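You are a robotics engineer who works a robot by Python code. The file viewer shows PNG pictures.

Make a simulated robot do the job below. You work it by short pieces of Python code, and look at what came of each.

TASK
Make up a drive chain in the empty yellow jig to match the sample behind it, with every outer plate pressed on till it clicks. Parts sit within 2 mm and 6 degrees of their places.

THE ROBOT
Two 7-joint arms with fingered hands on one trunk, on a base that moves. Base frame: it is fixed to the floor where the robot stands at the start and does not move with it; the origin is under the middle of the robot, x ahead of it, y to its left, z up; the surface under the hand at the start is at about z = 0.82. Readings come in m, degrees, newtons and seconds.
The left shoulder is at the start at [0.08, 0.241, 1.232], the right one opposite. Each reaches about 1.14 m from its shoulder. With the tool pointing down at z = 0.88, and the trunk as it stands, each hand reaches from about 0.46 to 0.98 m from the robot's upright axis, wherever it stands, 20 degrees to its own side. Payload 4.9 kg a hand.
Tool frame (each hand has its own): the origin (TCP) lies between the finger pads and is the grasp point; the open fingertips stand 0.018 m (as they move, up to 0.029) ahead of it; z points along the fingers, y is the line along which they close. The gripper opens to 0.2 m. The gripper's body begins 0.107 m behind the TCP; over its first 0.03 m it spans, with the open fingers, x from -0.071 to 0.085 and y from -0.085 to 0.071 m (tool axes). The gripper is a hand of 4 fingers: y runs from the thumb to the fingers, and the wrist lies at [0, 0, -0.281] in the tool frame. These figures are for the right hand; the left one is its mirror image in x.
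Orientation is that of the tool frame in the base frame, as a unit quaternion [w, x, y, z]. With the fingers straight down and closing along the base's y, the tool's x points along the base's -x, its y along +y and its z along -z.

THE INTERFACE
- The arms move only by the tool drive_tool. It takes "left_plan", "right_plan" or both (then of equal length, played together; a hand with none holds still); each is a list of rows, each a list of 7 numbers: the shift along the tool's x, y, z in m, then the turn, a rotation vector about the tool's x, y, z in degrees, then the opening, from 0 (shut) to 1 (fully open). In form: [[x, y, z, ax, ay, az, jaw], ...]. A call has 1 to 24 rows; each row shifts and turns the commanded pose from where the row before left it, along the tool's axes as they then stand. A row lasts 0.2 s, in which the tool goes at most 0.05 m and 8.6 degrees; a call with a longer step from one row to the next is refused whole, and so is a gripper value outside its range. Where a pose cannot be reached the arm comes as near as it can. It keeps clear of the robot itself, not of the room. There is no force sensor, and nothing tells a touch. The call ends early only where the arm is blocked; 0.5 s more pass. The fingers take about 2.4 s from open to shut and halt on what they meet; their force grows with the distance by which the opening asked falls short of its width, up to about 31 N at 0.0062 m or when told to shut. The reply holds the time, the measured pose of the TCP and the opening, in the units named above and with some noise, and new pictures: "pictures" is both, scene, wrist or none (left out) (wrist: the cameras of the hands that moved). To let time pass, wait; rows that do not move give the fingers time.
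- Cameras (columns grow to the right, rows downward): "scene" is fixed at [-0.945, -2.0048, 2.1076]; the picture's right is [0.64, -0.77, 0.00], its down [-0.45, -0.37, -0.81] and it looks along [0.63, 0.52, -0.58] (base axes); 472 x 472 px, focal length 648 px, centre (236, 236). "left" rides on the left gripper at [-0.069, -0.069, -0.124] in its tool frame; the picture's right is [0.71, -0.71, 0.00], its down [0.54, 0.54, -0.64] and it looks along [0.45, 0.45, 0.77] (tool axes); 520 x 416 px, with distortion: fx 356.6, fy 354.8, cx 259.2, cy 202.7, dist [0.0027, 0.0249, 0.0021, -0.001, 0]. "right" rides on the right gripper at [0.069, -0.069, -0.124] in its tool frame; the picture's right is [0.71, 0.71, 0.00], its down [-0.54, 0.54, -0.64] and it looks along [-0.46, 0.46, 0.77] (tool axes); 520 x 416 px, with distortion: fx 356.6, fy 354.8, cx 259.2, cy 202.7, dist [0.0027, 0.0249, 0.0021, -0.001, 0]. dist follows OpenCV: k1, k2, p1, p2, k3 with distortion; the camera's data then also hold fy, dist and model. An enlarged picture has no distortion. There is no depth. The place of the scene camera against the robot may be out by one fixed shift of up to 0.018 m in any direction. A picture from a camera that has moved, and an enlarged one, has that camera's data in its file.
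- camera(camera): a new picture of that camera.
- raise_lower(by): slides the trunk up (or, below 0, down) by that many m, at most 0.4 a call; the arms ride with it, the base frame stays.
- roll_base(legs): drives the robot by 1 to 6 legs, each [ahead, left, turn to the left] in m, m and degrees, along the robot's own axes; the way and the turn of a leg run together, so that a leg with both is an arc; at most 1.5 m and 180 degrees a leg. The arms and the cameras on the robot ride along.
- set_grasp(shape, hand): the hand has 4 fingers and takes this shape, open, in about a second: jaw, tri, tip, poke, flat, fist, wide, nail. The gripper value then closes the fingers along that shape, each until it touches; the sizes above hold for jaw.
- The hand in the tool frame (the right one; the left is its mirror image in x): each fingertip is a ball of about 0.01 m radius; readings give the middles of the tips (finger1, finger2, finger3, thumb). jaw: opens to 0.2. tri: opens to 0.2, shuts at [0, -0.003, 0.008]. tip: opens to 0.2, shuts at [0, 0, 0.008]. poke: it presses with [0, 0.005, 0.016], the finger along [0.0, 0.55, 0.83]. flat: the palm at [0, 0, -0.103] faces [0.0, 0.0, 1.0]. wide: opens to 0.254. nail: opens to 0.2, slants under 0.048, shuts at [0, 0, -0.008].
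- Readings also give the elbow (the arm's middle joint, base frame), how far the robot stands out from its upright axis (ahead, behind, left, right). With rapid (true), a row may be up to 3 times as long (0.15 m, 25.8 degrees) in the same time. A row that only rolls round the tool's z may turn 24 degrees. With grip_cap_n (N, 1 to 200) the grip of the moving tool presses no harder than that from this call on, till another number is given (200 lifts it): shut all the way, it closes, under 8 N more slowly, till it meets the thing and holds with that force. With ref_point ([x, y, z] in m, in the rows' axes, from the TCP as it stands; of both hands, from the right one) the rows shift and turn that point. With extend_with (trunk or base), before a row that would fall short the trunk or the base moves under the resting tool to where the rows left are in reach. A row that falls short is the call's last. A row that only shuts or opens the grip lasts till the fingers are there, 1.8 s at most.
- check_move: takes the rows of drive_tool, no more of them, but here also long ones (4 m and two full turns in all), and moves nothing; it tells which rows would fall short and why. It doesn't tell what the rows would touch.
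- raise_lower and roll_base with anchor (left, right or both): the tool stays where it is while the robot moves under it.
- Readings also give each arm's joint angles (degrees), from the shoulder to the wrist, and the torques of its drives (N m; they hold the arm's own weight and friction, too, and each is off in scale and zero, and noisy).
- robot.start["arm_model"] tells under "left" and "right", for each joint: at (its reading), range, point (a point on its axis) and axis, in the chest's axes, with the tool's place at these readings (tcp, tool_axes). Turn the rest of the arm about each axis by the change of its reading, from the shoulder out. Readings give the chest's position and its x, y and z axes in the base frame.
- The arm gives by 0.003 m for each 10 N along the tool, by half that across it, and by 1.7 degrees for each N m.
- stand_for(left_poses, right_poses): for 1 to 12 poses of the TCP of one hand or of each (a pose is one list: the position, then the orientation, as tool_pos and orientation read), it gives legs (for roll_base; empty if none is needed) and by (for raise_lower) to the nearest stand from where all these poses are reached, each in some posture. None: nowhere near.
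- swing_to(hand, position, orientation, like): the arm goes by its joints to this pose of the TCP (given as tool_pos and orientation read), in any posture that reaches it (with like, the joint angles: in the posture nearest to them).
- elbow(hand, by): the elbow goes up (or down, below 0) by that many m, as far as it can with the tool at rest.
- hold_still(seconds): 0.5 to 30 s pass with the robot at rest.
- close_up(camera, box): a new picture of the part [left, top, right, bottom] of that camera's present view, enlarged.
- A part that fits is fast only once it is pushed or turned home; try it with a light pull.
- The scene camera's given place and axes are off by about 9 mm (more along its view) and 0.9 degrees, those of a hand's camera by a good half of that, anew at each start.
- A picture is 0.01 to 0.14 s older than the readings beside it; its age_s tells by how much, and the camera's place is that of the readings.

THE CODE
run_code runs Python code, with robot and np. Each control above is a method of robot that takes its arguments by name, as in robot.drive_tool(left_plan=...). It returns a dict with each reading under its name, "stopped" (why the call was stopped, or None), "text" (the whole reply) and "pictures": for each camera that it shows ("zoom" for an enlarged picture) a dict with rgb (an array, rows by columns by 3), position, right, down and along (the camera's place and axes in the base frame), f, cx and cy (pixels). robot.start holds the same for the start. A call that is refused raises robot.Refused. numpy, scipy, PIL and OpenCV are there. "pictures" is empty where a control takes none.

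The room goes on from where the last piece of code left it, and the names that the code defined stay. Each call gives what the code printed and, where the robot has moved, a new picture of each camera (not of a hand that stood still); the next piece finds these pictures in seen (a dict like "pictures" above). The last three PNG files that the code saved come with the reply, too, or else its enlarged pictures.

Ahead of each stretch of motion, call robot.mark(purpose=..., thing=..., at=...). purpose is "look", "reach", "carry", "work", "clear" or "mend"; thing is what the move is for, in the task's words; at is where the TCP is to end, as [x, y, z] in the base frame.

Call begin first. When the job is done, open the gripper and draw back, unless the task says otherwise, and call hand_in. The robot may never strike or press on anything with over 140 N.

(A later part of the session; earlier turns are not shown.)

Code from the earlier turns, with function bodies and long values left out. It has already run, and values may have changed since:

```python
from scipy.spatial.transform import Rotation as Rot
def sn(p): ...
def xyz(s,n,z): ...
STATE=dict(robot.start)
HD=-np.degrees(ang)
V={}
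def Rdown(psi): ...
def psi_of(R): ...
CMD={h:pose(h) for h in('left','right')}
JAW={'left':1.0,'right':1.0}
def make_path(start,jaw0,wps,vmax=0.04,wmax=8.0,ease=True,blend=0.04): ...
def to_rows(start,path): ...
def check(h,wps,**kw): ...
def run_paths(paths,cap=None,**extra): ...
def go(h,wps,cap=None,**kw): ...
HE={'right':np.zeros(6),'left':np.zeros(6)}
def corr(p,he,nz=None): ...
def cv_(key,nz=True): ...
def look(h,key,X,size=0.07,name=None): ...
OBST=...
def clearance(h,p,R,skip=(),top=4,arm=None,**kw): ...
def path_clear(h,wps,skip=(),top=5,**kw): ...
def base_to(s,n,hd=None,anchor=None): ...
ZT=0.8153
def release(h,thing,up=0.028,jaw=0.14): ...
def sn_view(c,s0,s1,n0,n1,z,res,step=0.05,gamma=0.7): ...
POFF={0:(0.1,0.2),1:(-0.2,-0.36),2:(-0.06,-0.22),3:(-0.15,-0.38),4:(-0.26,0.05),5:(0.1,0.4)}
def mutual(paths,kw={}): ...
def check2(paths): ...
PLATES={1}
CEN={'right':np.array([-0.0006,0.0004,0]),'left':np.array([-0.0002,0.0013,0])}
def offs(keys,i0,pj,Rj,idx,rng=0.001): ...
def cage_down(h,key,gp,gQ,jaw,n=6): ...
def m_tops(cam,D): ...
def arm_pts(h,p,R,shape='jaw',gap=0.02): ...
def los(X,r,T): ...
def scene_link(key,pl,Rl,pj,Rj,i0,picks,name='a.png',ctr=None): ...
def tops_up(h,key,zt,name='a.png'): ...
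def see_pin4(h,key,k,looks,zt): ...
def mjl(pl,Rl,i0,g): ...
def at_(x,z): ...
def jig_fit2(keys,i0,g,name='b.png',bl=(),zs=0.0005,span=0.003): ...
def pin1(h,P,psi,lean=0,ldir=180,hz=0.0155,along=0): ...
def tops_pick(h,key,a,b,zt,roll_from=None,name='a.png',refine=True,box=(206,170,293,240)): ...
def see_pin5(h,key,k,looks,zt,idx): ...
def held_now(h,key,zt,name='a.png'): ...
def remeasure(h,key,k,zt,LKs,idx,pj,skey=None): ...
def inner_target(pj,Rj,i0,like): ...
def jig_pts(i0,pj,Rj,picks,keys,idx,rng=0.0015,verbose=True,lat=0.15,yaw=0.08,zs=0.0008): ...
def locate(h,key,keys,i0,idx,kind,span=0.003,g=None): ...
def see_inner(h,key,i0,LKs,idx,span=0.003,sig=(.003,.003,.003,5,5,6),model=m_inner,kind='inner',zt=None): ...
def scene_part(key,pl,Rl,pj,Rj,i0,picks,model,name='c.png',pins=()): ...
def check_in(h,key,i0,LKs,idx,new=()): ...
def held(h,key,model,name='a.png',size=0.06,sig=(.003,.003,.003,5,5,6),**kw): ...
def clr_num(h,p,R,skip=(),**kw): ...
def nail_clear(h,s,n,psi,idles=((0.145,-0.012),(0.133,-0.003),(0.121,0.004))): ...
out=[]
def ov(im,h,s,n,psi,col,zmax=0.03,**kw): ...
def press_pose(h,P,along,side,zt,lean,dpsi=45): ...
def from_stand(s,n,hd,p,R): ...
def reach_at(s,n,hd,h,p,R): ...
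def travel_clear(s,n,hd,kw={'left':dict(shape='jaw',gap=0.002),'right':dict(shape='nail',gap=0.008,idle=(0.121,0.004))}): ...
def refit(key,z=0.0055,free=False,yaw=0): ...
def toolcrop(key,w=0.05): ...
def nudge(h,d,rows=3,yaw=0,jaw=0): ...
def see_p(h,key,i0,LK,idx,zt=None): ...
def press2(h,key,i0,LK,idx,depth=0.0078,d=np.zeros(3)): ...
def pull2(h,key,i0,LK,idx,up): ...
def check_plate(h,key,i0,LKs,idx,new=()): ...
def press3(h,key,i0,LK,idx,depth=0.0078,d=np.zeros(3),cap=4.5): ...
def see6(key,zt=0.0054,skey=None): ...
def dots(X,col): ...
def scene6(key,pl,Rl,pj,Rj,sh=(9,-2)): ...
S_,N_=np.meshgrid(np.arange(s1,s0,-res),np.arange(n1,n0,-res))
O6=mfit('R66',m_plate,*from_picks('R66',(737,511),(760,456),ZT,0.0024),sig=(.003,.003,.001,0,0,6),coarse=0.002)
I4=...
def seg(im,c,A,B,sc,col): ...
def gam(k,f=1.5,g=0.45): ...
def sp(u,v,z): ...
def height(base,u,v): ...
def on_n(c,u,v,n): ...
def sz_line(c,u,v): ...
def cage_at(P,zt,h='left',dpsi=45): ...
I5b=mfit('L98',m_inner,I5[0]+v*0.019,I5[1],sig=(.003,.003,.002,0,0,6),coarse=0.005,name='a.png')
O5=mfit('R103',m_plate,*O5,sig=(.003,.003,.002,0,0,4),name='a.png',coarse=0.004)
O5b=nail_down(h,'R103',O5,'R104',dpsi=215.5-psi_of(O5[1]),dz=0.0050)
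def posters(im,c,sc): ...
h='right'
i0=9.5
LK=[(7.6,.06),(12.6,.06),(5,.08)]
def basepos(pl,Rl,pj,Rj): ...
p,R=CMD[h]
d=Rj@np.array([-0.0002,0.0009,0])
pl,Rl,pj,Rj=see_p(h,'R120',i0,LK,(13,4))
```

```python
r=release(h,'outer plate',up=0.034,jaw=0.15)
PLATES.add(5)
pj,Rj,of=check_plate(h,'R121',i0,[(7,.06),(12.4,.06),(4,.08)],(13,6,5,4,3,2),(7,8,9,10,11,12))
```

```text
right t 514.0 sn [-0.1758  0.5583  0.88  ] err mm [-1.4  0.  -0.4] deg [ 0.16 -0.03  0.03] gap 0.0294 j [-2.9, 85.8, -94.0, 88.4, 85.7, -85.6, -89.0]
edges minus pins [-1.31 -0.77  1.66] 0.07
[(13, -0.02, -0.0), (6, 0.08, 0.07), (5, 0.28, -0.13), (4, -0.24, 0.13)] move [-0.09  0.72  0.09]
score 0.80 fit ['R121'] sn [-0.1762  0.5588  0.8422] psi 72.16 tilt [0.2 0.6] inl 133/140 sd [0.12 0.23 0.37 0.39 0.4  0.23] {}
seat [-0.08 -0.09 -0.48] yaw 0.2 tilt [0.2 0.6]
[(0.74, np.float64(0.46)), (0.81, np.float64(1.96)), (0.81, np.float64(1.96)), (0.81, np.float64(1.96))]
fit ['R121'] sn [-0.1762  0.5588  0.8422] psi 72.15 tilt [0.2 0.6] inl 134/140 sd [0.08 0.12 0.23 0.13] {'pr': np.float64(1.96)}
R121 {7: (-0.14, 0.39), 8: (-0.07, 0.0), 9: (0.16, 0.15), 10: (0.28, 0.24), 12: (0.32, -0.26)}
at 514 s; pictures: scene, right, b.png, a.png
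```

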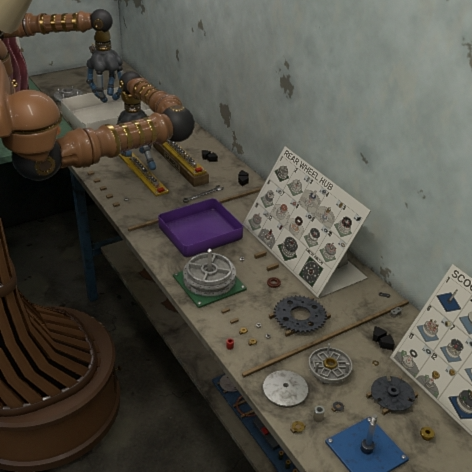

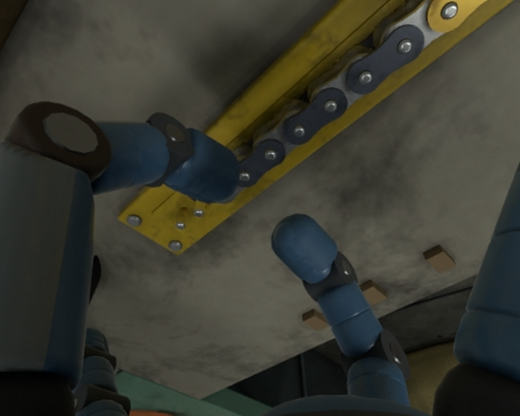

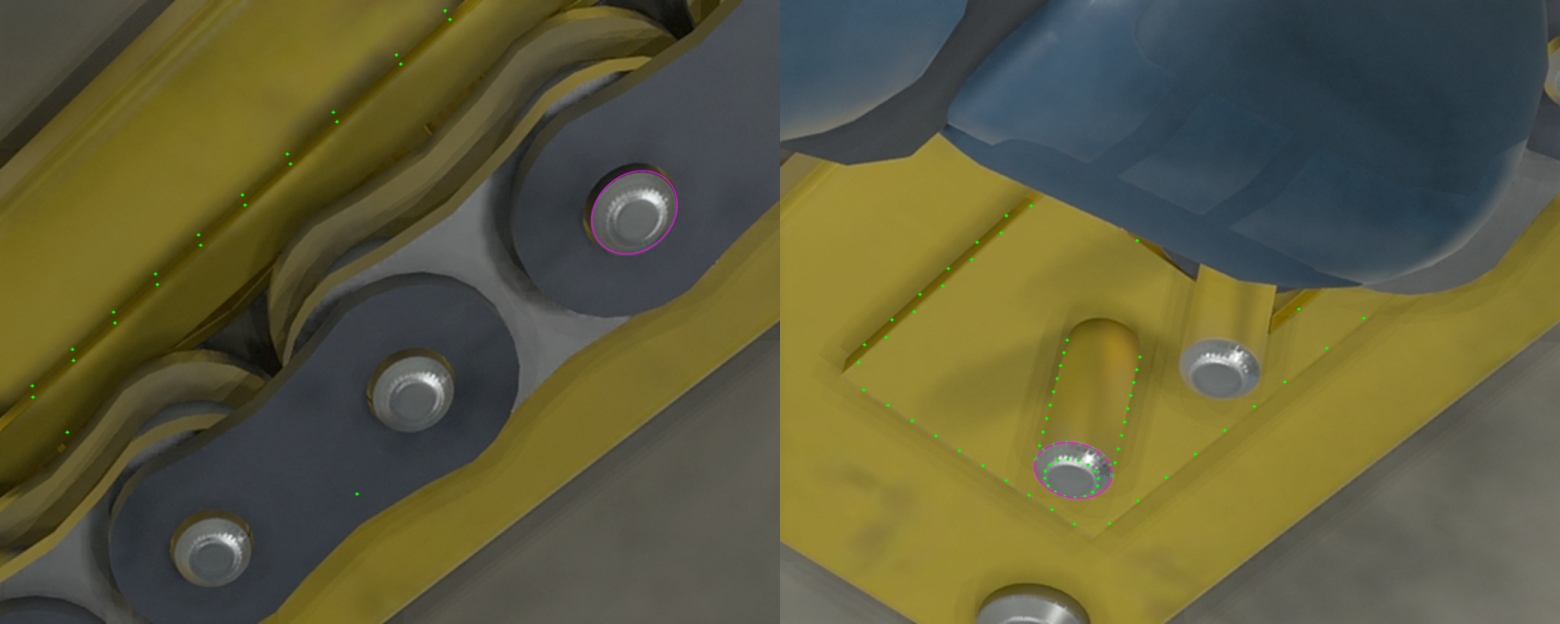

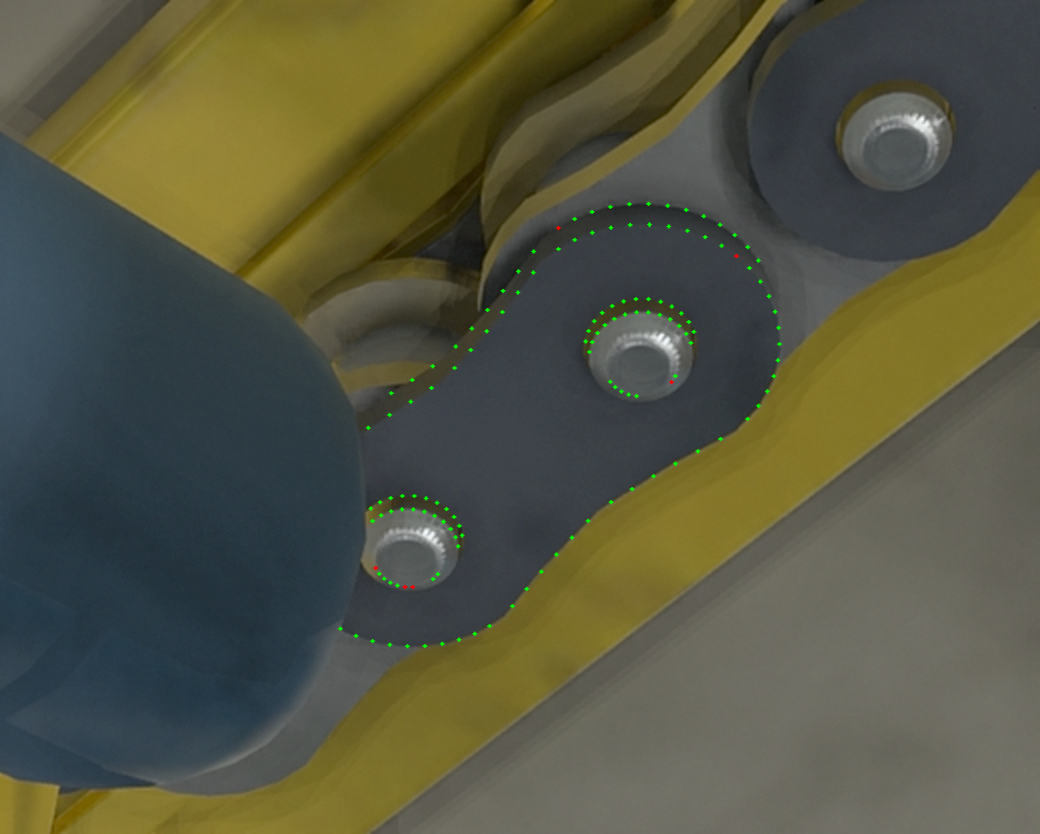

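```python
POFF.update({7:np.array([-.14,.39]),8:np.array([-.07,0.]),9:np.array([.1,.1]),10:np.array([.2,.2]),11:np.array([.25,0]),12:np.array([.3,-.26])})
print(list(OBST.keys()))
```

```text
['wall', 'poster', 'poster leg', 'poster2', 'purple', 'white', 'sample', 'sample chain', 'jig', 'jig pins', 'strip', 'rubber2', 'rubber1', 'rubber0', 'bush', 'bear', 'spacer', 'wrench', 'block0', 'block1', 'block2', 'block3', 'block4', 'block5', 'rag', 'cloths', 'bear2', 'flange', 'hub', 'axle', 'hubplate', 'rest1', 'rest2', 'nut1', 'nut2', 'nut3', 'nut4', 'sleeve', 'strip2', 'sprocket', 'wheel', 'disc', 'rubber3', 'washer', 'spacer2', 'axle2', 'blue', 'variator', 'cabinet', 'washer2', 'foot']
at 514 s; pictures: none, as the robot has not moved
```

```python
print('O6',sn(O6[0]),psi_of(O6[1]),'I4',sn(I4[0]),psi_of(I4[1]),'O5b',sn(O5b[0]),psi_of(O5b[1]),'O5',sn(O5[0]),psi_of(O5[1]),'I5b',sn(I5b[0]),psi_of(I5b[1]))
ks=[k for k in V if k[0] in 'LR' and 'position' in V[k] and sn(V[k]['position'])[0]<-1.0]
for k in ks[-60:]:
    c=V[k];print(k,np.round(sn(c['position']),3),round(c['f']),end=' | ')
print(CEN)
```

```text
O6 [-1.20640593  0.90276759  0.81430168] 116.25626497343177 I4 [-1.2845278   0.87746369  0.81235331] -12.44494282158294 O5b [-1.21462614  0.79949309  0.8156305 ] -128.49399073945963 O5 [-1.21492444  0.79815355  0.81411828] -128.47712945668056 I5b [-1.47049053  0.55820969  0.81636546] -119.2390267776834
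R66_n [-1.165  0.441  1.283] 357 | R66 [-1.165  0.441  1.283] 1071 | L82_n [-1.268  0.368  0.995] 357 | L82 [-1.268  0.368  0.995] 1164 | R71_n [-1.467  0.368  1.122] 357 | L83_n [-1.268  0.368  0.995] 357 | L83 [-1.268  0.368  0.995] 1276 | L84_n [-1.306  0.344  0.973] 357 | L84 [-1.306  0.344  0.973] 1174 | L85_n [-1.305  0.369  0.968] 357 | L85 [-1.305  0.369  0.968] 1152 | L86_n [-1.271  0.37   0.987] 357 | L86 [-1.271  0.37   0.987] 1253 | L87_n [-1.271  0.369  0.967] 357 | L87 [-1.271  0.369  0.967] 1334 | L88 [-1.271  0.368  1.009] 2115 | R72_n [-1.126  0.332  0.958] 357 | R72 [-1.126  0.332  0.958] 1146 | R73_n [-1.126  0.338  0.947] 357 | R73 [-1.126  0.338  0.947] 1234 | R74_n [-1.128  0.337  0.975] 357 | R74 [-1.128  0.337  0.975] 1358 | R75_n [-1.154  0.411  1.127] 357 | R75 [-1.154  0.411  1.127] 1654 | R76_n [-1.124  0.421  0.963] 357 | R76 [-1.124  0.421  0.963] 1165 | R77_n [-1.123  0.42   0.945] 357 | R77 [-1.123  0.42   0.945] 1220 | R78a [-1.123  0.421  0.946] 2055 | R78b [-1.122  0.42   0.961] 2055 | R78c [-1.122  0.42   0.96 ] 2055 | R78d [-1.122  0.42   0.96 ] 2055 | R79 [-1.14   0.503  1.028] 2055 | L96_n [-1.113  0.548  1.153] 357 | R101_n [-1.455  0.435  1.124] 357 | R101 [-1.455  0.435  1.124] 1641 | L97_n [-1.373  0.567  0.99 ] 357 | L97 [-1.373  0.567  0.99 ] 1117 | L98_n [-1.375  0.584  0.973] 357 | L98 [-1.375  0.584  0.973] 1034 | L99_n [-1.375  0.579  0.964] 357 | L99 [-1.375  0.579  0.964] 1117 | L100_n [-1.374  0.578  0.996] 357 | L100 [-1.374  0.578  0.996] 1270 | R102_n [-1.361  0.768  1.008] 357 | R102 [-1.361  0.768  1.008] 1409 | R103_n [-1.314  0.814  0.958] 357 | R103 [-1.314  0.814  0.958] 1147 | R103i_n [-1.314  0.814  0.958] 357 | R103i [-1.314  0.814  0.958] 1029 | R104_n [-1.312  0.816  0.945] 357 | R104 [-1.312  0.816  0.945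] 1234 | R105 [-1.311  0.815  0.978] 2055 | R106 [-1.348  0.674  1.03 ] 2055 | {'right': array([-0.0006,  0.0004,  0.    ]), 'left': array([-0.0002,  0.0013,  0.    ])}
at 514 s; pictures: none, as the robot has not moved
```

```python
from PIL import Image
ims=[]
for k in ('R103i_n','R104_n','L96_n'):
    c=cv_(k) if k in V else None
    ims.append(sn_view(corr(V[k],HE['right' if k[0]=='R' else 'left']),-1.45,-1.05,0.66,0.97,ZT+0.002,0.0006))
Image.fromarray(np.hstack(ims)).save('a.png')
Image.fromarray(np.hstack([gam(V[k]['rgb']) if True else V[k]['rgb'] for k in ('R103i_n','R104_n','L96_n')])).save('b.png')
# obstacle map
S_,N_=np.meshgrid(np.arange(-1.05,-1.45,-0.0006),np.arange(0.97,0.66,-0.0006))
out=[]
for z in (ZT+0.004,ZT+0.03,ZT+0.12):
    Pp=np.c_[S_.ravel(),N_.ravel(),np.full(S_.size,z)]
    d=np.min([f(Pp) for f in OBST.values()],0).reshape(S_.shape)
    out.append(np.where(d<=0.0005,40,220).astype(np.uint8))
Image.fromarray(np.hstack(out)).save('c.png')
```

```text
Traceback (most recent call last):
  File "code380", line 7, in <module>
    Image.fromarray(np.hstack([gam(V[k]['rgb']) if True else V[k]['rgb'] for k in ('R103i_n','R104_n','L96_n')])).save('b.png')
                               ~~~^^^^^^^^^^^^^
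  File "code331", line 1, in gam
    def gam(k,f=1.5,g=0.45): return np.ascontiguousarray((255*(cv2.resize(V[k]['rgb'],None,fx=f,fy=f,interpolation=cv2.INTER_CUBIC)/255.)**g).astype(np.uint8))
                                                                          ~^^^
TypeError: unhashable type: 'numpy.ndarray'
at 514 s; pictures: none, as the robot has not moved
```

```python
Image.fromarray(np.hstack(ims)).save('a.png')
Image.fromarray(np.hstack([gam(k,1.3) for k in ('R103i_n','R104_n','L96_n')])).save('b.png')
S_,N_=np.meshgrid(np.arange(-1.05,-1.45,-0.0006),np.arange(0.97,0.66,-0.0006))
out=[]
for z in (ZT+0.004,ZT+0.03,ZT+0.12):
    Pp=np.c_[S_.ravel(),N_.ravel(),np.full(S_.size,z)]
    d=np.min([f(Pp) for f in OBST.values()],0).reshape(S_.shape)
    out.append(np.where(d<=0.0005,40,220).astype(np.uint8))
Image.fromarray(np.hstack(out)).save('c.png')
```

```text
at 514 s; pictures: none, as the robot has not moved
```

View a.png

```text
The path a.png is not an absolute path, it should start with `/`. Maybe you meant /a.png?
```

```python
import os
print(os.getcwd(),[ (f,os.path.getsize(f)) for f in ('a.png','b.png','c.png')])
Image.fromarray(np.hstack(ims)).save('v1.png')
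Image.fromarray(np.hstack([gam(k,1.3) for k in ('R103i_n','R104_n','L96_n')])).save('v2.png')
Image.fromarray(np.hstack(out)).convert('RGB').save('v3.png')
```

```text
/workdir/runs/start0 [('a.png', 497846), ('b.png', 1160197), ('c.png', 2929)]
at 514 s; pictures: none, as the robot has not moved
```

View /workdir/runs/start0/v1.png

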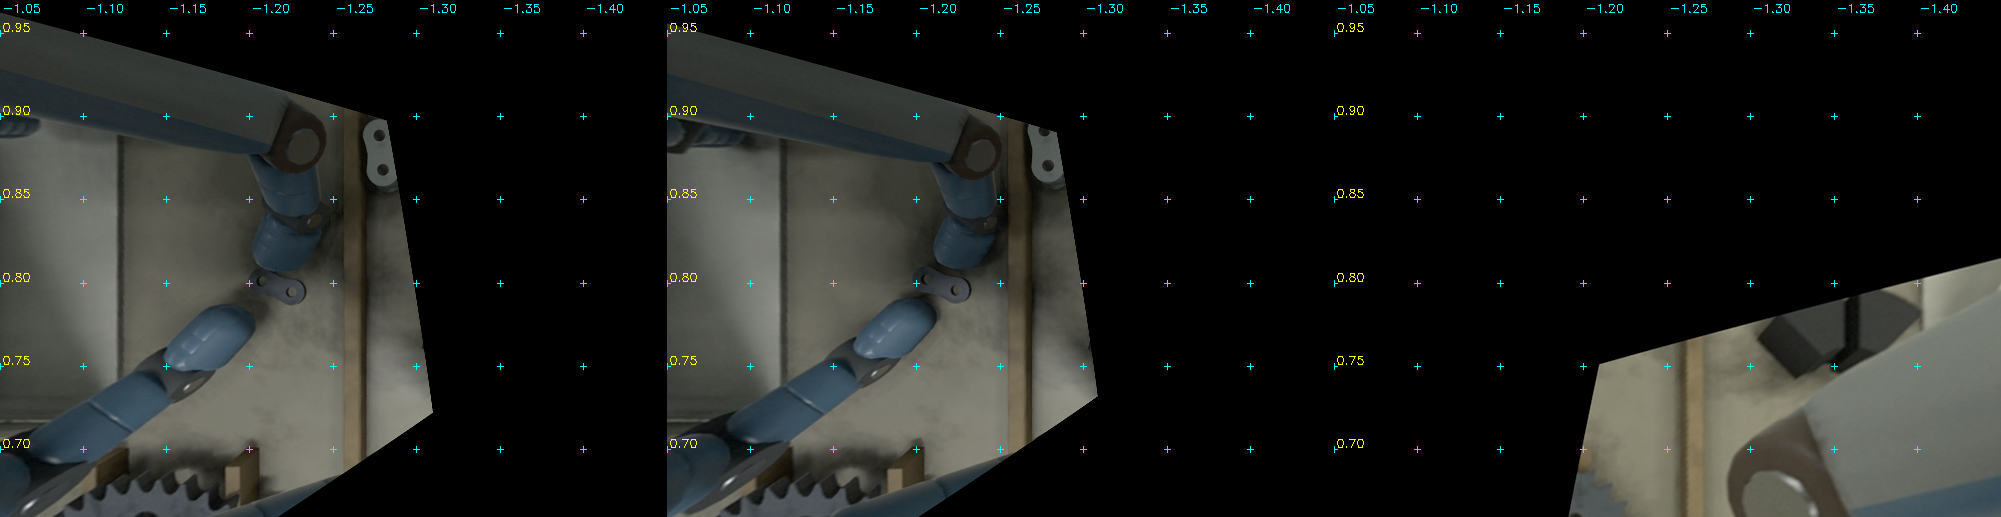

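View /workdir/runs/start0/v2.png

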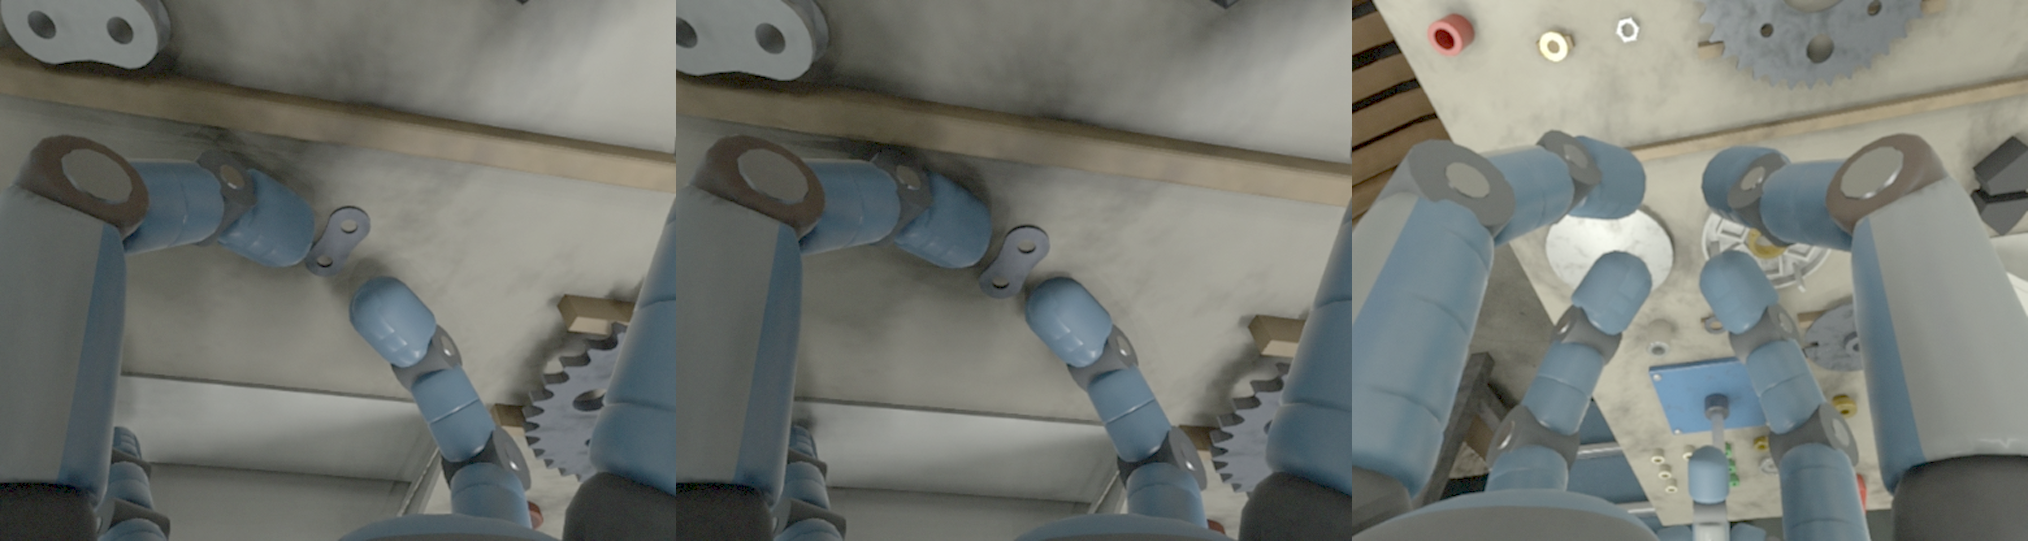

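View /workdir/runs/start0/v3.png

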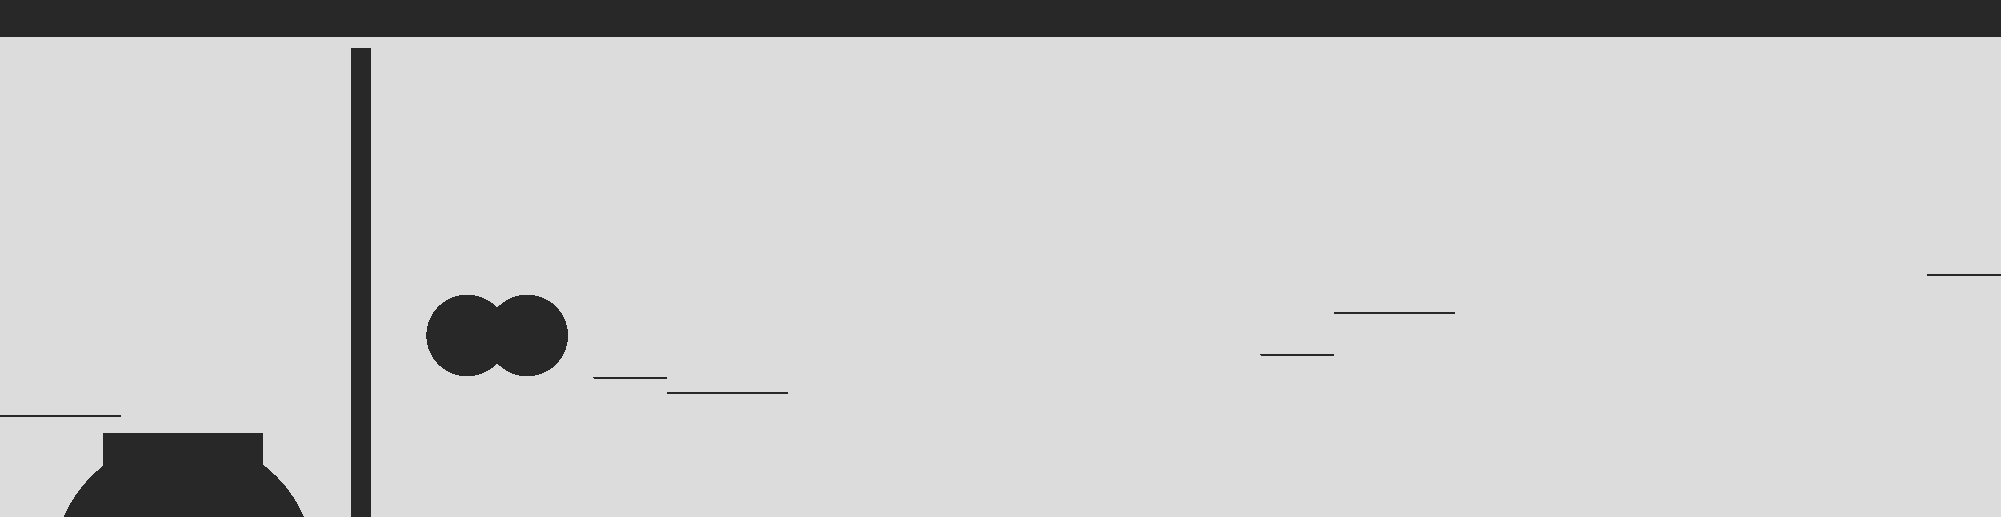

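```python
print([(j['range']) for j in robot.start['arm_model']['left']['joints']] if 'joints' in robot.start['arm_model']['left'] else robot.start['arm_model']['left'])
def dirv(a): return xyz(np.sin(np.radians(a)),np.cos(np.radians(a)),0)
def pair_pose(h,c,psi,toward,lean,ztip=0.008,rt=0.01,top=None):
    """shut cluster; the pair of tips on the side 'toward' (bench angle) stands with its middle over c; lean tilts the wrist away from that side"""
    Q0=Rdown(psi);cands=[np.array([a,b,0])*0.005 for a in(1,-1) for b in(1,-1)]
    m=max(cands,key=lambda v:(Q0@v)@dirv(toward));e=Q0@m/np.linalg.norm(m)
    Q=Rot.from_rotvec(np.cross(e,[0,0,1])*np.radians(lean)).as_matrix()@Q0
    ctr=np.r_[c[:2],(ZT+0.0021 if top is None else top)+rt]
    return ctr-Q@(CEN[h]+m+[0,0,ztip]),Q
for psi in (116.7,126.7,131.7,106.7,26.7,41.7):
  for toward,lean in ((0,0),(0,5),(0,7),(180,-12),(180,-16)):
    p,Q=pair_pose('left',O6[0],psi,toward,lean)
    print(psi,toward,lean,np.round(sn(p),4),clearance('left',p,Q,shape='jaw',gap=0.002),reach_at(-1.30,0.02,HD,'left',p,Q))
```

```text
{'at': [-49.46, 83.71, 65.15, 113.21, -93.87, -115.24, 26.81], 'range': [[-107.0, 107.0], [-66.0, 124.0], [-147.0, 147.0], [2.0, 147.0], [-164.0, 164.0], [-115.0, 115.0], [-172.0, 172.0]], 'point': [[0.0741, 0.2438, 0.1103], [0.0746, 0.2436, 0.0], [0.1613, 0.1422, -0.0141], [0.3934, -0.0713, -0.0297], [0.4832, 0.0158, 0.0296], [0.5969, 0.2428, 0.1495], [0.5974, 0.2426, 0.0795]], 'axis': [[-0.0044, 0.0021, 1.0], [-0.7599, -0.65, -0.0019], [-0.6466, 0.7556, 0.1051], [-0.2586, -0.3468, 0.9016], [-0.4048, -0.8085, -0.4271], [0.8925, -0.451, 0.0078], [-0.0073, 0.0029, 1.0]], 'slides': [False, False, False, False, False, False, False], 'tcp': [0.5989, 0.242, -0.1312], 'tool_axes': [[-1.0, 0.0, -0.0073], [0.0, 1.0, -0.0029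], [0.0073, -0.0029, -1.0]]}
116.7 0 0 [-1.2072  0.8946  0.8354] wall -6 table -4 strip2 29 poster 32 (array([ 13.,  80., -87.,  49.,  80., -86.,  81.]), np.float64(0.0142))
116.7 0 5 [-1.2072  0.894   0.8347] table -5 wall 7 poster 27 strip2 28 (array([ 16.,  76., -81.,  58.,  70., -86.,  85.]), np.float64(0.0152))
116.7 0 7 [-1.2072  0.8937  0.8343] table -6 wall 9 poster 28 strip2 28 (array([ 18.,  74., -79.,  61.,  66., -87.,  86.]), np.float64(0.0156))
116.7 180 -12 [-1.2072  0.907   0.8365] table -4 wall -0 strip2 28 poster 29 (array([ 18.,  71., -74.,  64.,  58., -86.,  87.]), np.float64(0.0163))
116.7 180 -16 [-1.2072  0.9063  0.8367] table -4 wall 4 strip2 27 poster 34 (array([ 20.,  66., -70.,  69.,  50., -87.,  87.]), np.float64(0.0169))
126.7 0 0 [-1.2086  0.8949  0.8354] wall -10 table -4 strip2 26 poster 33 (array([  17.,  114., -147.,   98.,   41.,  -14., -172.]), np.float64(133.3584))
126.7 0 5 [-1.2087  0.8942  0.8347] table -5 wall 1 strip2 24 poster 33 (array([  16.,  114., -147.,   98.,   41.,  -17., -172.]), np.float64(122.7084))
126.7 0 7 [-1.2087  0.894   0.8343] table -6 wall 3 strip2 24 poster 35 (array([  16.,  113., -147.,   99.,   41.,  -19., -172.]), np.float64(118.434))
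126.7 180 -12 [-1.2064  0.9071  0.8365] wall -6 table -4 strip2 25 poster 38 (array([  15.,  113., -147.,   97.,   40.,  -21., -172.]), np.float64(111.5268))
126.7 180 -16 [-1.2066  0.9064  0.8367] table -4 wall -2 strip2 24 poster 45 (array([  14.,  113., -147.,   97.,   40.,  -24., -172.]), np.float64(102.8495))
131.7 0 0 [-1.2093  0.8951  0.8354] wall -12 table -4 strip2 24 poster 34 (array([  16.,  114., -147.,   98.,   48.,  -17., -172.]), np.float64(119.8269))
131.7 0 5 [-1.2094  0.8945  0.8347] table -5 wall -2 strip2 23 poster 36 (array([  15.,  114., -147.,   98.,   48.,  -21., -172.]), np.float64(110.763))
131.7 0 7 [-1.2095  0.8942  0.8343] table -6 wall 0 strip2 22 poster 38 (array([  14.,  114., -147.,   98.,   48.,  -22., -172.]), np.float64(107.0866))
131.7 180 -12 [-1.2061  0.907   0.8365] wall -9 table -4 strip2 24 poster 42 (array([  14.,  113., -147.,   97.,   46.,  -25., -172.]), np.float64(101.3792))
131.7 180 -16 [-1.2062  0.9064  0.8367] wall -5 table -4 strip2 23 poster 51 (array([  13.,  113., -147.,   97.,   46.,  -27., -172.]), np.float64(93.8087))
106.7 0 0 [-1.2058  0.8946  0.8354] wall -10 table -4 strip2 28 poster 30 (array([ 13.,  80., -87.,  49.,  80., -86.,  71.]), np.float64(0.0134))
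106.7 0 5 [-1.2056  0.894   0.8347] table -5 wall 1 poster 22 strip2 29 (array([ 17.,  77., -83.,  58.,  72., -85.,  75.]), np.float64(0.0144))
106.7 0 7 [-1.2056  0.8937  0.8343] table -6 wall 3 poster 20 strip2 29 (array([ 18.,  75., -80.,  61.,  68., -85.,  76.]), np.float64(0.0148))
106.7 180 -12 [-1.2079  0.9068  0.8365] wall -6 table -4 poster 20 strip2 28 (array([ 19.,  72., -76.,  64.,  61., -84.,  77.]), np.float64(0.0157))
106.7 180 -16 [-1.2078  0.9062  0.8367] table -4 wall -2 poster 22 strip2 29 (array([ 21.,  67., -72.,  70.,  53., -84.,  78.]), np.float64(0.0163))
26.7 0 0 [-1.2053  0.8949  0.8354] wall -6 table -4 poster 30 strip2 31 (array([ 13.,  81., -90.,  49.,  83., -84.,  -9.]), np.float64(0.0082))
26.7 0 5 [-1.2053  0.8943  0.8347] table -5 wall 6 poster 26 strip2 30 (array([ 17.,  80., -89.,  58.,  77., -82.,  -4.]), np.float64(0.0079))
26.7 0 7 [-1.2053  0.894   0.8344] table -5 wall 8 poster 26 strip2 29 (array([ 18.,  79., -88.,  61.,  75., -81.,  -2.]), np.float64(0.0083))
26.7 180 -12 [-1.2053  0.9073  0.8365] table -4 wall -1 poster 27 strip2 29 (array([ 20.,  78., -87.,  64.,  69., -79.,   0.]), np.float64(0.009))
26.7 180 -16 [-1.2053  0.9066  0.8368] table -4 wall 4 strip2 28 poster 32 (array([ 22.,  75., -85.,  69.,  62., -79.,   3.]), np.float64(0.0096))
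41.7 0 0 [-1.2074  0.8949  0.8354] wall -12 table -4 strip2 26 poster 32 (array([ 13.,  81., -90.,  49.,  83., -85.,   6.]), np.float64(0.0082))
41.7 0 5 [-1.2076  0.8943  0.8347] table -5 wall -1 strip2 24 poster 34 (array([ 16.,  80., -88.,  57.,  76., -83.,  12.]), np.float64(0.0092))
41.7 0 7 [-1.2077  0.894   0.8344] table -5 wall 0 strip2 23 poster 37 (array([ 17.,  79., -87.,  60.,  73., -83.,  13.]), np.float64(0.0095))
41.7 180 -12 [-1.2042  0.9068  0.8365] wall -8 table -4 strip2 25 poster 40 (array([ 18.,  77., -86.,  63.,  66., -82.,  15.]), np.float64(0.0101))
41.7 180 -16 [-1.2044  0.9062  0.8368] wall -4 table -4 strip2 24 poster 49 (array([ 20.,  75., -84.,  67.,  60., -83.,  18.]), np.float64(0.0106))
at 514 s; pictures: none, as the robot has not moved
```

```python
b=STATE['robot x, y, heading'];bs=sn(np.r_[b[:2],0]);print(bs,b)
BS,BN=-1.30,0.02
sh=xyz(bs[0]-BS,bs[1]-BN,0)
wl=[(xyz(-1.235,0.66,1.03)+sh,Rdown(124),0.0)]
# split the long turn
pl0,Rl0=CMD['left']
wl=[(pl0+(wl[0][0]-pl0)*u,Rdown(-60.9+(124+60.9)*u),0.19*(1-u)) for u in (0.5,1)]
pr0,Rr0=CMD['right']
wr=[(pr0+xyz(-0.03,-0.005,0.07),Rdown(248),0.15),(xyz(-0.45,0.50,1.03),Rdown(222),0.14),(xyz(-1.58,0.48,1.03)+sh,Rdown(195),0.13)]
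paths={'left':make_path(CMD['left'],JAW['left'],wl),'right':make_path(CMD['right'],JAW['right'],wr)}
print(len(paths['left']),len(paths['right']),mutual(paths,{'left':dict(shape='jaw'),'right':dict(shape='nail')}))
print(check2(paths));print(path_clear('left',wl,shape='jaw'));print(path_clear('right',wr,shape='nail'))
def drag_poses(P,end,dpsi,psi0=124,l0=19,l1=6,N=14):
    out=[];c0=P[0].copy()
    for u in np.linspace(0,1,N+1):
        ur=np.clip((u-0.25)/0.75,0,1);ul=np.clip(u/0.5,0,1)
        lean=l0+(l1-l0)*ul;psi=psi0+dpsi*ur;tw=180+(psi-116.7)
        c=c0+(end-c0)*u+dirv(tw)*(np.radians(lean-(l0+l1)/2)*0.01)
        out.append(pair_pose('left',c,psi,tw,-lean))
    return out
for p,Q in drag_poses(O6,xyz(-1.214,0.797,ZT),-73):
    print(np.round(sn(p),3),round(psi_of(Q)),clearance('left',p,Q,shape='jaw',gap=0.002))
```

```text
[-0.41416778  0.00164403  0.        ] [-0.1286, -0.3937, -18.2]
25 17 0.05639121060633756
every row is in reach
left fingertips at the last pose, as now bent (base frame): [[0.514, -0.558, 1.022], [0.522, -0.519, 1.022], [0.483, -0.511, 1.022], [0.475, -0.55, 1.022]]
right fingertips at the last pose, as now bent (base frame): [[0.077, -0.841, 1.042], [0.212, -0.779, 1.037], [0.359, -0.766, 1.042], [0.225, -0.827, 1.037]]
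25 rows; sample chain 131 white 131 sample 145 jig pins 160 rubber0 166
17 rows; jig pins 42 rubber0 51 jig 59 sample 71 sample chain 73
[-1.207  0.905  0.837] 122 table -4 wall 4 strip2 23 poster 42
[-1.207  0.898  0.837] 123 table -4 wall 9 strip2 24 poster 40
[-1.208  0.891  0.837] 123 table -4 wall 14 strip2 24 poster 39
[-1.208  0.884  0.837] 123 table -4 wall 20 strip2 24 poster 38
[-1.209  0.877  0.836] 120 table -4 strip2 25 wall 27 poster 34
[-1.21   0.87   0.836] 113 table -4 strip2 26 poster 29 wall 33
[-1.211  0.863  0.836] 106 table -4 strip2 24 poster 25 wall 35
[-1.213  0.856  0.836] 100 table -4 strip2 22 poster 24 wall 37
[-1.214  0.848  0.836] 93 table -4 strip2 20 poster 21 wall 42
[-1.215  0.84   0.836] 86 table -4 poster 18 strip2 18 wall 48
[-1.216  0.832  0.836] 79 table -4 poster 16 strip2 17 foot 54
[-1.217  0.824  0.836] 72 table -4 poster 15 strip2 16 foot 55
[-1.218  0.815  0.836] 65 table -4 poster 15 strip2 15 rubber3 51
[-1.219  0.807  0.836] 58 table -4 strip2 15 poster 16 rubber3 47
[-1.22   0.799  0.836] 51 table -4 strip2 15 poster 17 rubber3 46
at 514 s; pictures: scene
```

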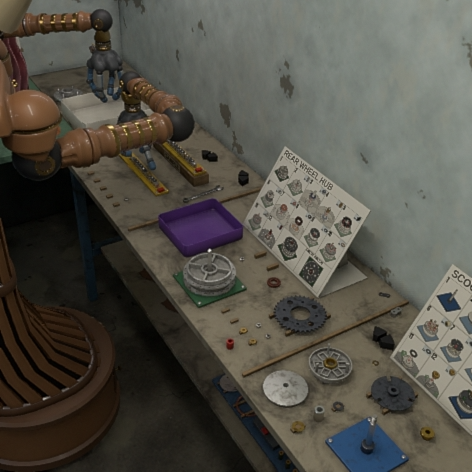

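```python
robot.mark(purpose='reach',thing='last outer plate and inner link',at=list(xyz(-1.235,0.66,1.03)))
r=run_paths(paths,cap=5)
print(r['left_fingertips'],sn(np.array(STATE['left_elbow'])),sn(np.array(STATE['right_elbow'])),STATE['stands out'])
travel_clear(BS,BN,HD,kw={'left':dict(shape='jaw',gap=0.002),'right':dict(shape='nail',gap=0.026)})
```

```text
left t 517.7 sn [-0.1614  0.5972  1.0315] err mm [-1.6 -2.9  1.5] deg [ 0.15 -0.08 -0.12] gap 0.0188 j [57.9, 101.2, -86.8, 117.7, 101.0, -87.7, 23.6]
right t 517.7 sn [-0.5751  0.4782  1.0296] err mm [-2.8 -0.7 -0.4] deg [-0.14  0.08 -0.1 ] gap 0.0279 j [51.3, 93.4, -79.2, 134.8, 99.9, -95.2, -52.4]
left t 521.4 sn [-0.3504  0.6401  1.0306] err mm [-1.8 -0.7  0.6] deg [ 0.15  0.05 -0.05] gap 0.0 j [32.9, 108.4, -95.1, 105.6, 106.4, -80.4, 122.7]
right t 521.4 sn [-0.6942  0.462   1.0295] err mm [ 0.3 -0.1 -0.5] deg [0.21 0.14 0.17] gap 0.026 j [69.8, 91.8, -77.7, 138.3, 100.4, -96.7, -54.2]
[[-0.0103, 0.0009, 0.0097], [-0.0003, 0.0111, 0.0101], [0.0118, 0.0002, 0.01], [0.0001, -0.0099, 0.0096]] [0.02229474 0.45968402 1.3694    ] [-1.05983323  0.27290133  1.2559    ] [0.711, 0.3, 0.516, 0.721]
left poster leg 77 poster 126 sample chain 132 purple 142
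right axle 69 axle2 83 hub 139 poster leg 144
at 521 s; pictures: scene, right, left
```

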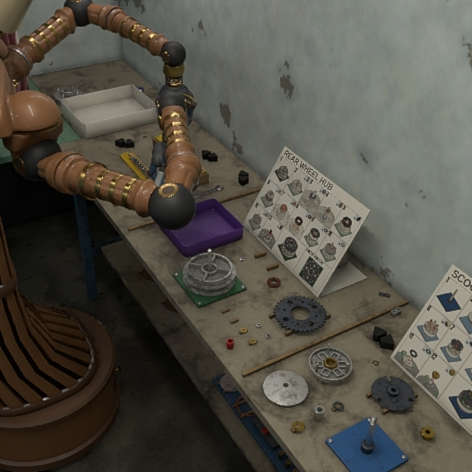

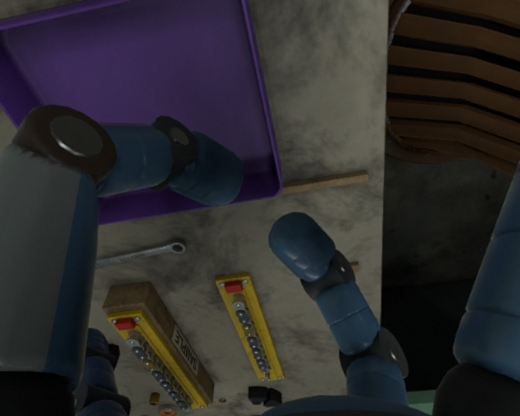

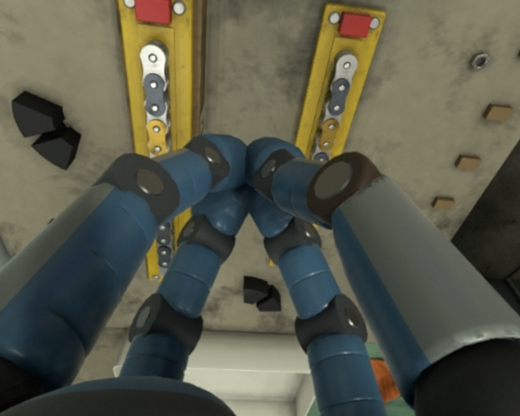

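```python
r=base_to(BS,BN,HD)
for hh in ('left','right'): print(hh,np.round(sn(CMD[hh][0]),4),round(psi_of(CMD[hh][1]),1))
c=robot.camera(camera='left')['pictures']['left'];c['state']=dict(STATE);c['cmd']=CMD['left'];V['L110_n']=c
Image.fromarray(sn_view(corr(c,HE['left']),-1.45,-1.05,0.60,0.97,ZT+0.002,0.0005)).save('a.png')
Image.fromarray(gam('L110_n',2,0.7)).save('b.png')
```

```text
leg [ 0.017 -0.886 -0.117]
base [-1.302  0.011  0.   ] -19.0 t 526.6
left [-1.2444  0.6518  1.0301] 122.9
right [-1.5856  0.4681  1.0294] -165.7
at 527 s; pictures: scene, right, left, a.png, b.png
```

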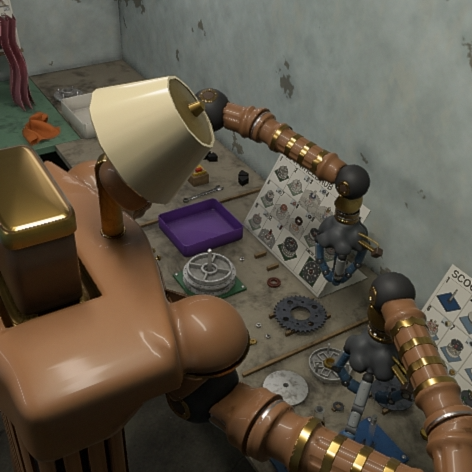

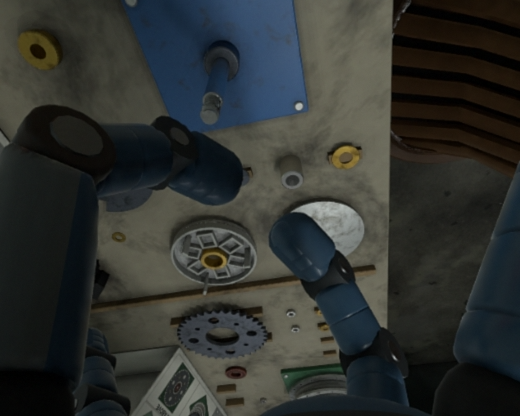

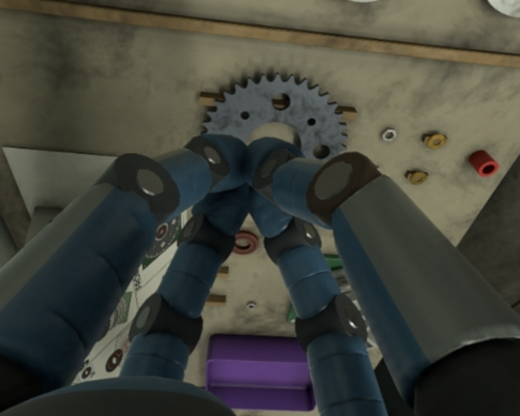

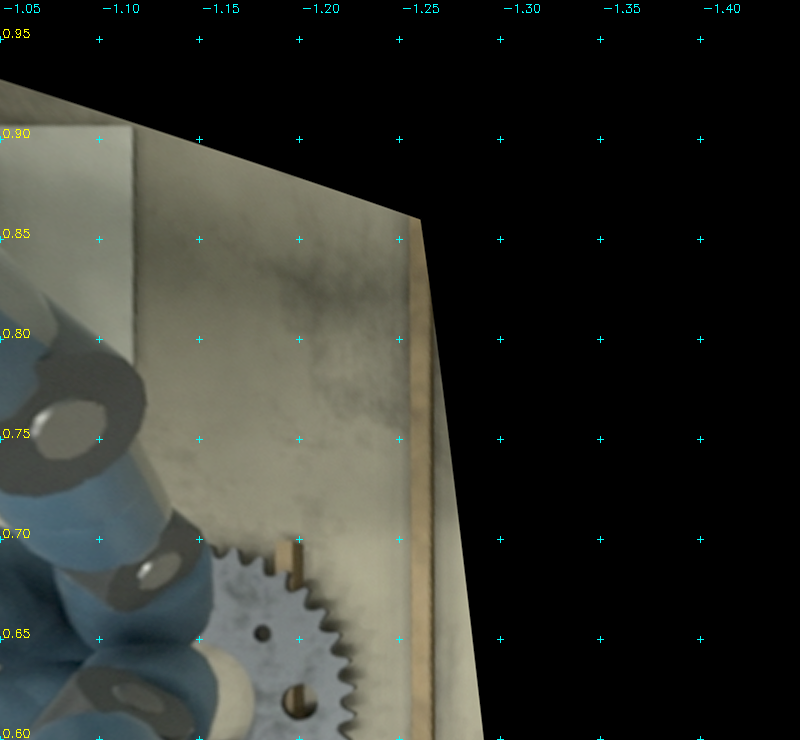

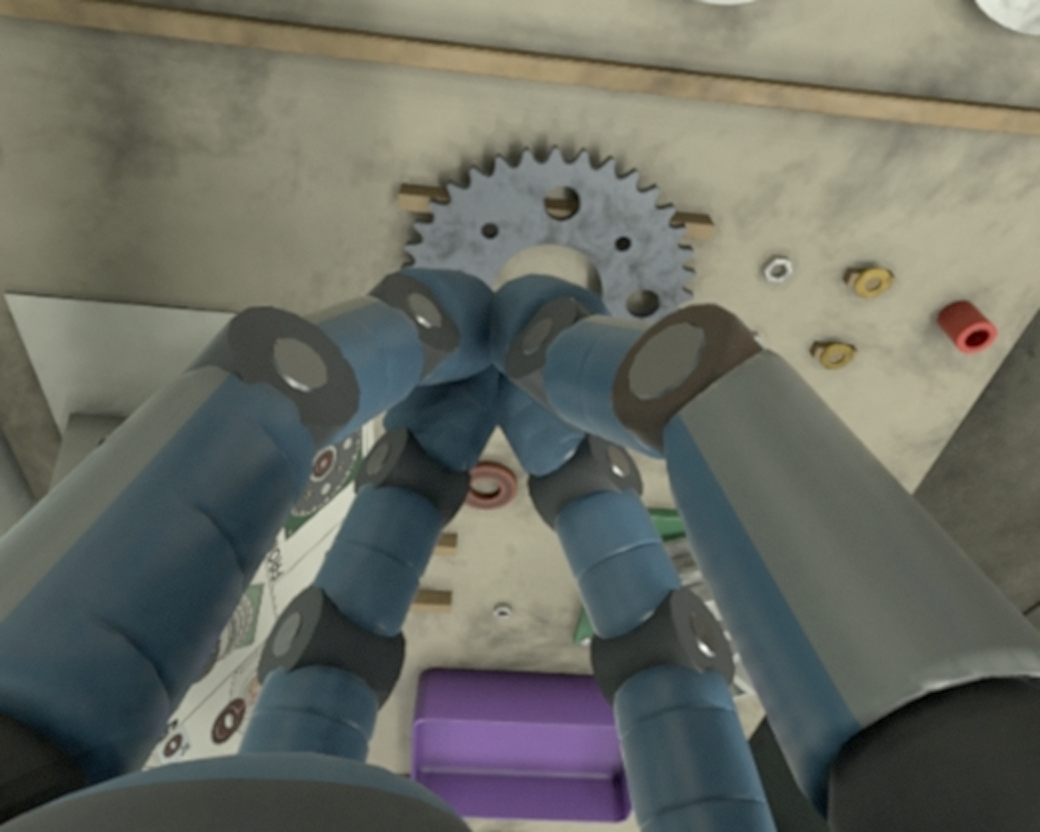

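```python
h='left'
def pair_pose(h,c,psi,toward,lean,ztip=0.0098,rt=0.01,top=None):
    Q0=Rdown(psi);cands=[np.array([a,b,0])*0.00535 for a in(1,-1) for b in(1,-1)]
    m=max(cands,key=lambda v:(Q0@v)@dirv(toward));e=Q0@m/np.linalg.norm(m)
    Q=Rot.from_rotvec(np.cross(e,[0,0,1])*np.radians(lean)).as_matrix()@Q0
    ctr=np.r_[c[:2],(ZT+0.0021 if top is None else top)+rt]
    return ctr-Q@(CEN[h]+m+[0,0,ztip]),Q
DP=drag_poses(O6,xyz(-1.214,0.797,ZT),-73)
p0,Q0=DP[0]
hv=p0+xyz(-0.002,-0.014,0.036)
Qm=Rot.from_rotvec(Rot.from_matrix(Q0@Rdown(124).T).as_rotvec()*0.6).as_matrix()@Rdown(124)
wl=[(xyz(-1.222,0.80,0.945),Qm,0,0.035),(hv,Q0,0,0.022)]
print(check(h,wl));print(path_clear(h,wl,shape='jaw'))
print(clearance(h,hv,Q0,shape='jaw',gap=0.002,arm=xyz(-0.95,0.52,1.2)))
print(sn(np.array(STATE['left_elbow'])))
print(robot.check_move(left_plan=to_rows(CMD[h],[(hv,Q0,0)]+[(p,Q,0) for p,Q in DP]))['text'])
```

```text
every row is in reach
left fingertips at the last pose, as now bent (base frame): [[0.475, -1.438, 0.868], [0.477, -1.422, 0.868], [0.463, -1.42, 0.863], [0.461, -1.435, 0.863]]
12 rows; wall 19 poster 35 strip2 45 poster2 70 foot 79
wall 18 table 34 poster 37 strip2 45
[-0.8698904   0.47979023  1.3713    ]
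every row is in reach
left fingertips at the last pose, as now bent (base frame): [[0.369, -1.421, 0.829], [0.384, -1.418, 0.829], [0.382, -1.403, 0.827], [0.367, -1.406, 0.827]]
at 527 s; pictures: scene
```

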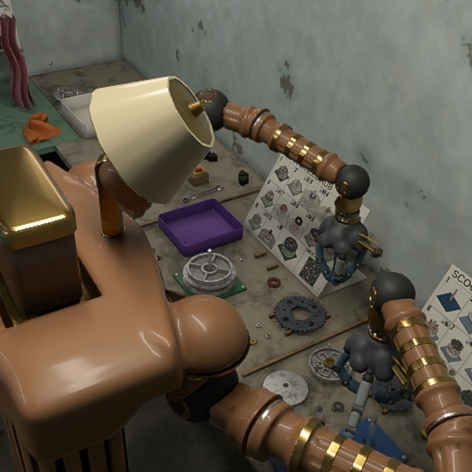

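```python
robot.mark(purpose='reach',thing='last outer plate',at=list(hv))
r=go(h,wl)
print(sn(np.array(STATE['left_elbow'])))
look(h,'L111',O6[0],0.10)
Image.fromarray(sn_view(corr(V['L111_n'],HE['left']),-1.35,-1.10,0.80,0.98,ZT+0.002,0.0003)).save('b.png')
Image.fromarray(gam('L111',2,0.6)).save('a.png')
```

```text
left t 529.5 sn [-1.2095  0.8909  0.8735] err mm [ 0.1 -0.6 -1.3] deg [ 0.15 -0.11  0.14] gap 0.0 j [23.0, 95.4, -109.3, 77.5, 81.3, -63.9, 112.5]
[-0.92845424  0.52498499  1.2615    ]
at 530 s; pictures: scene, left, b.png, a.png
```

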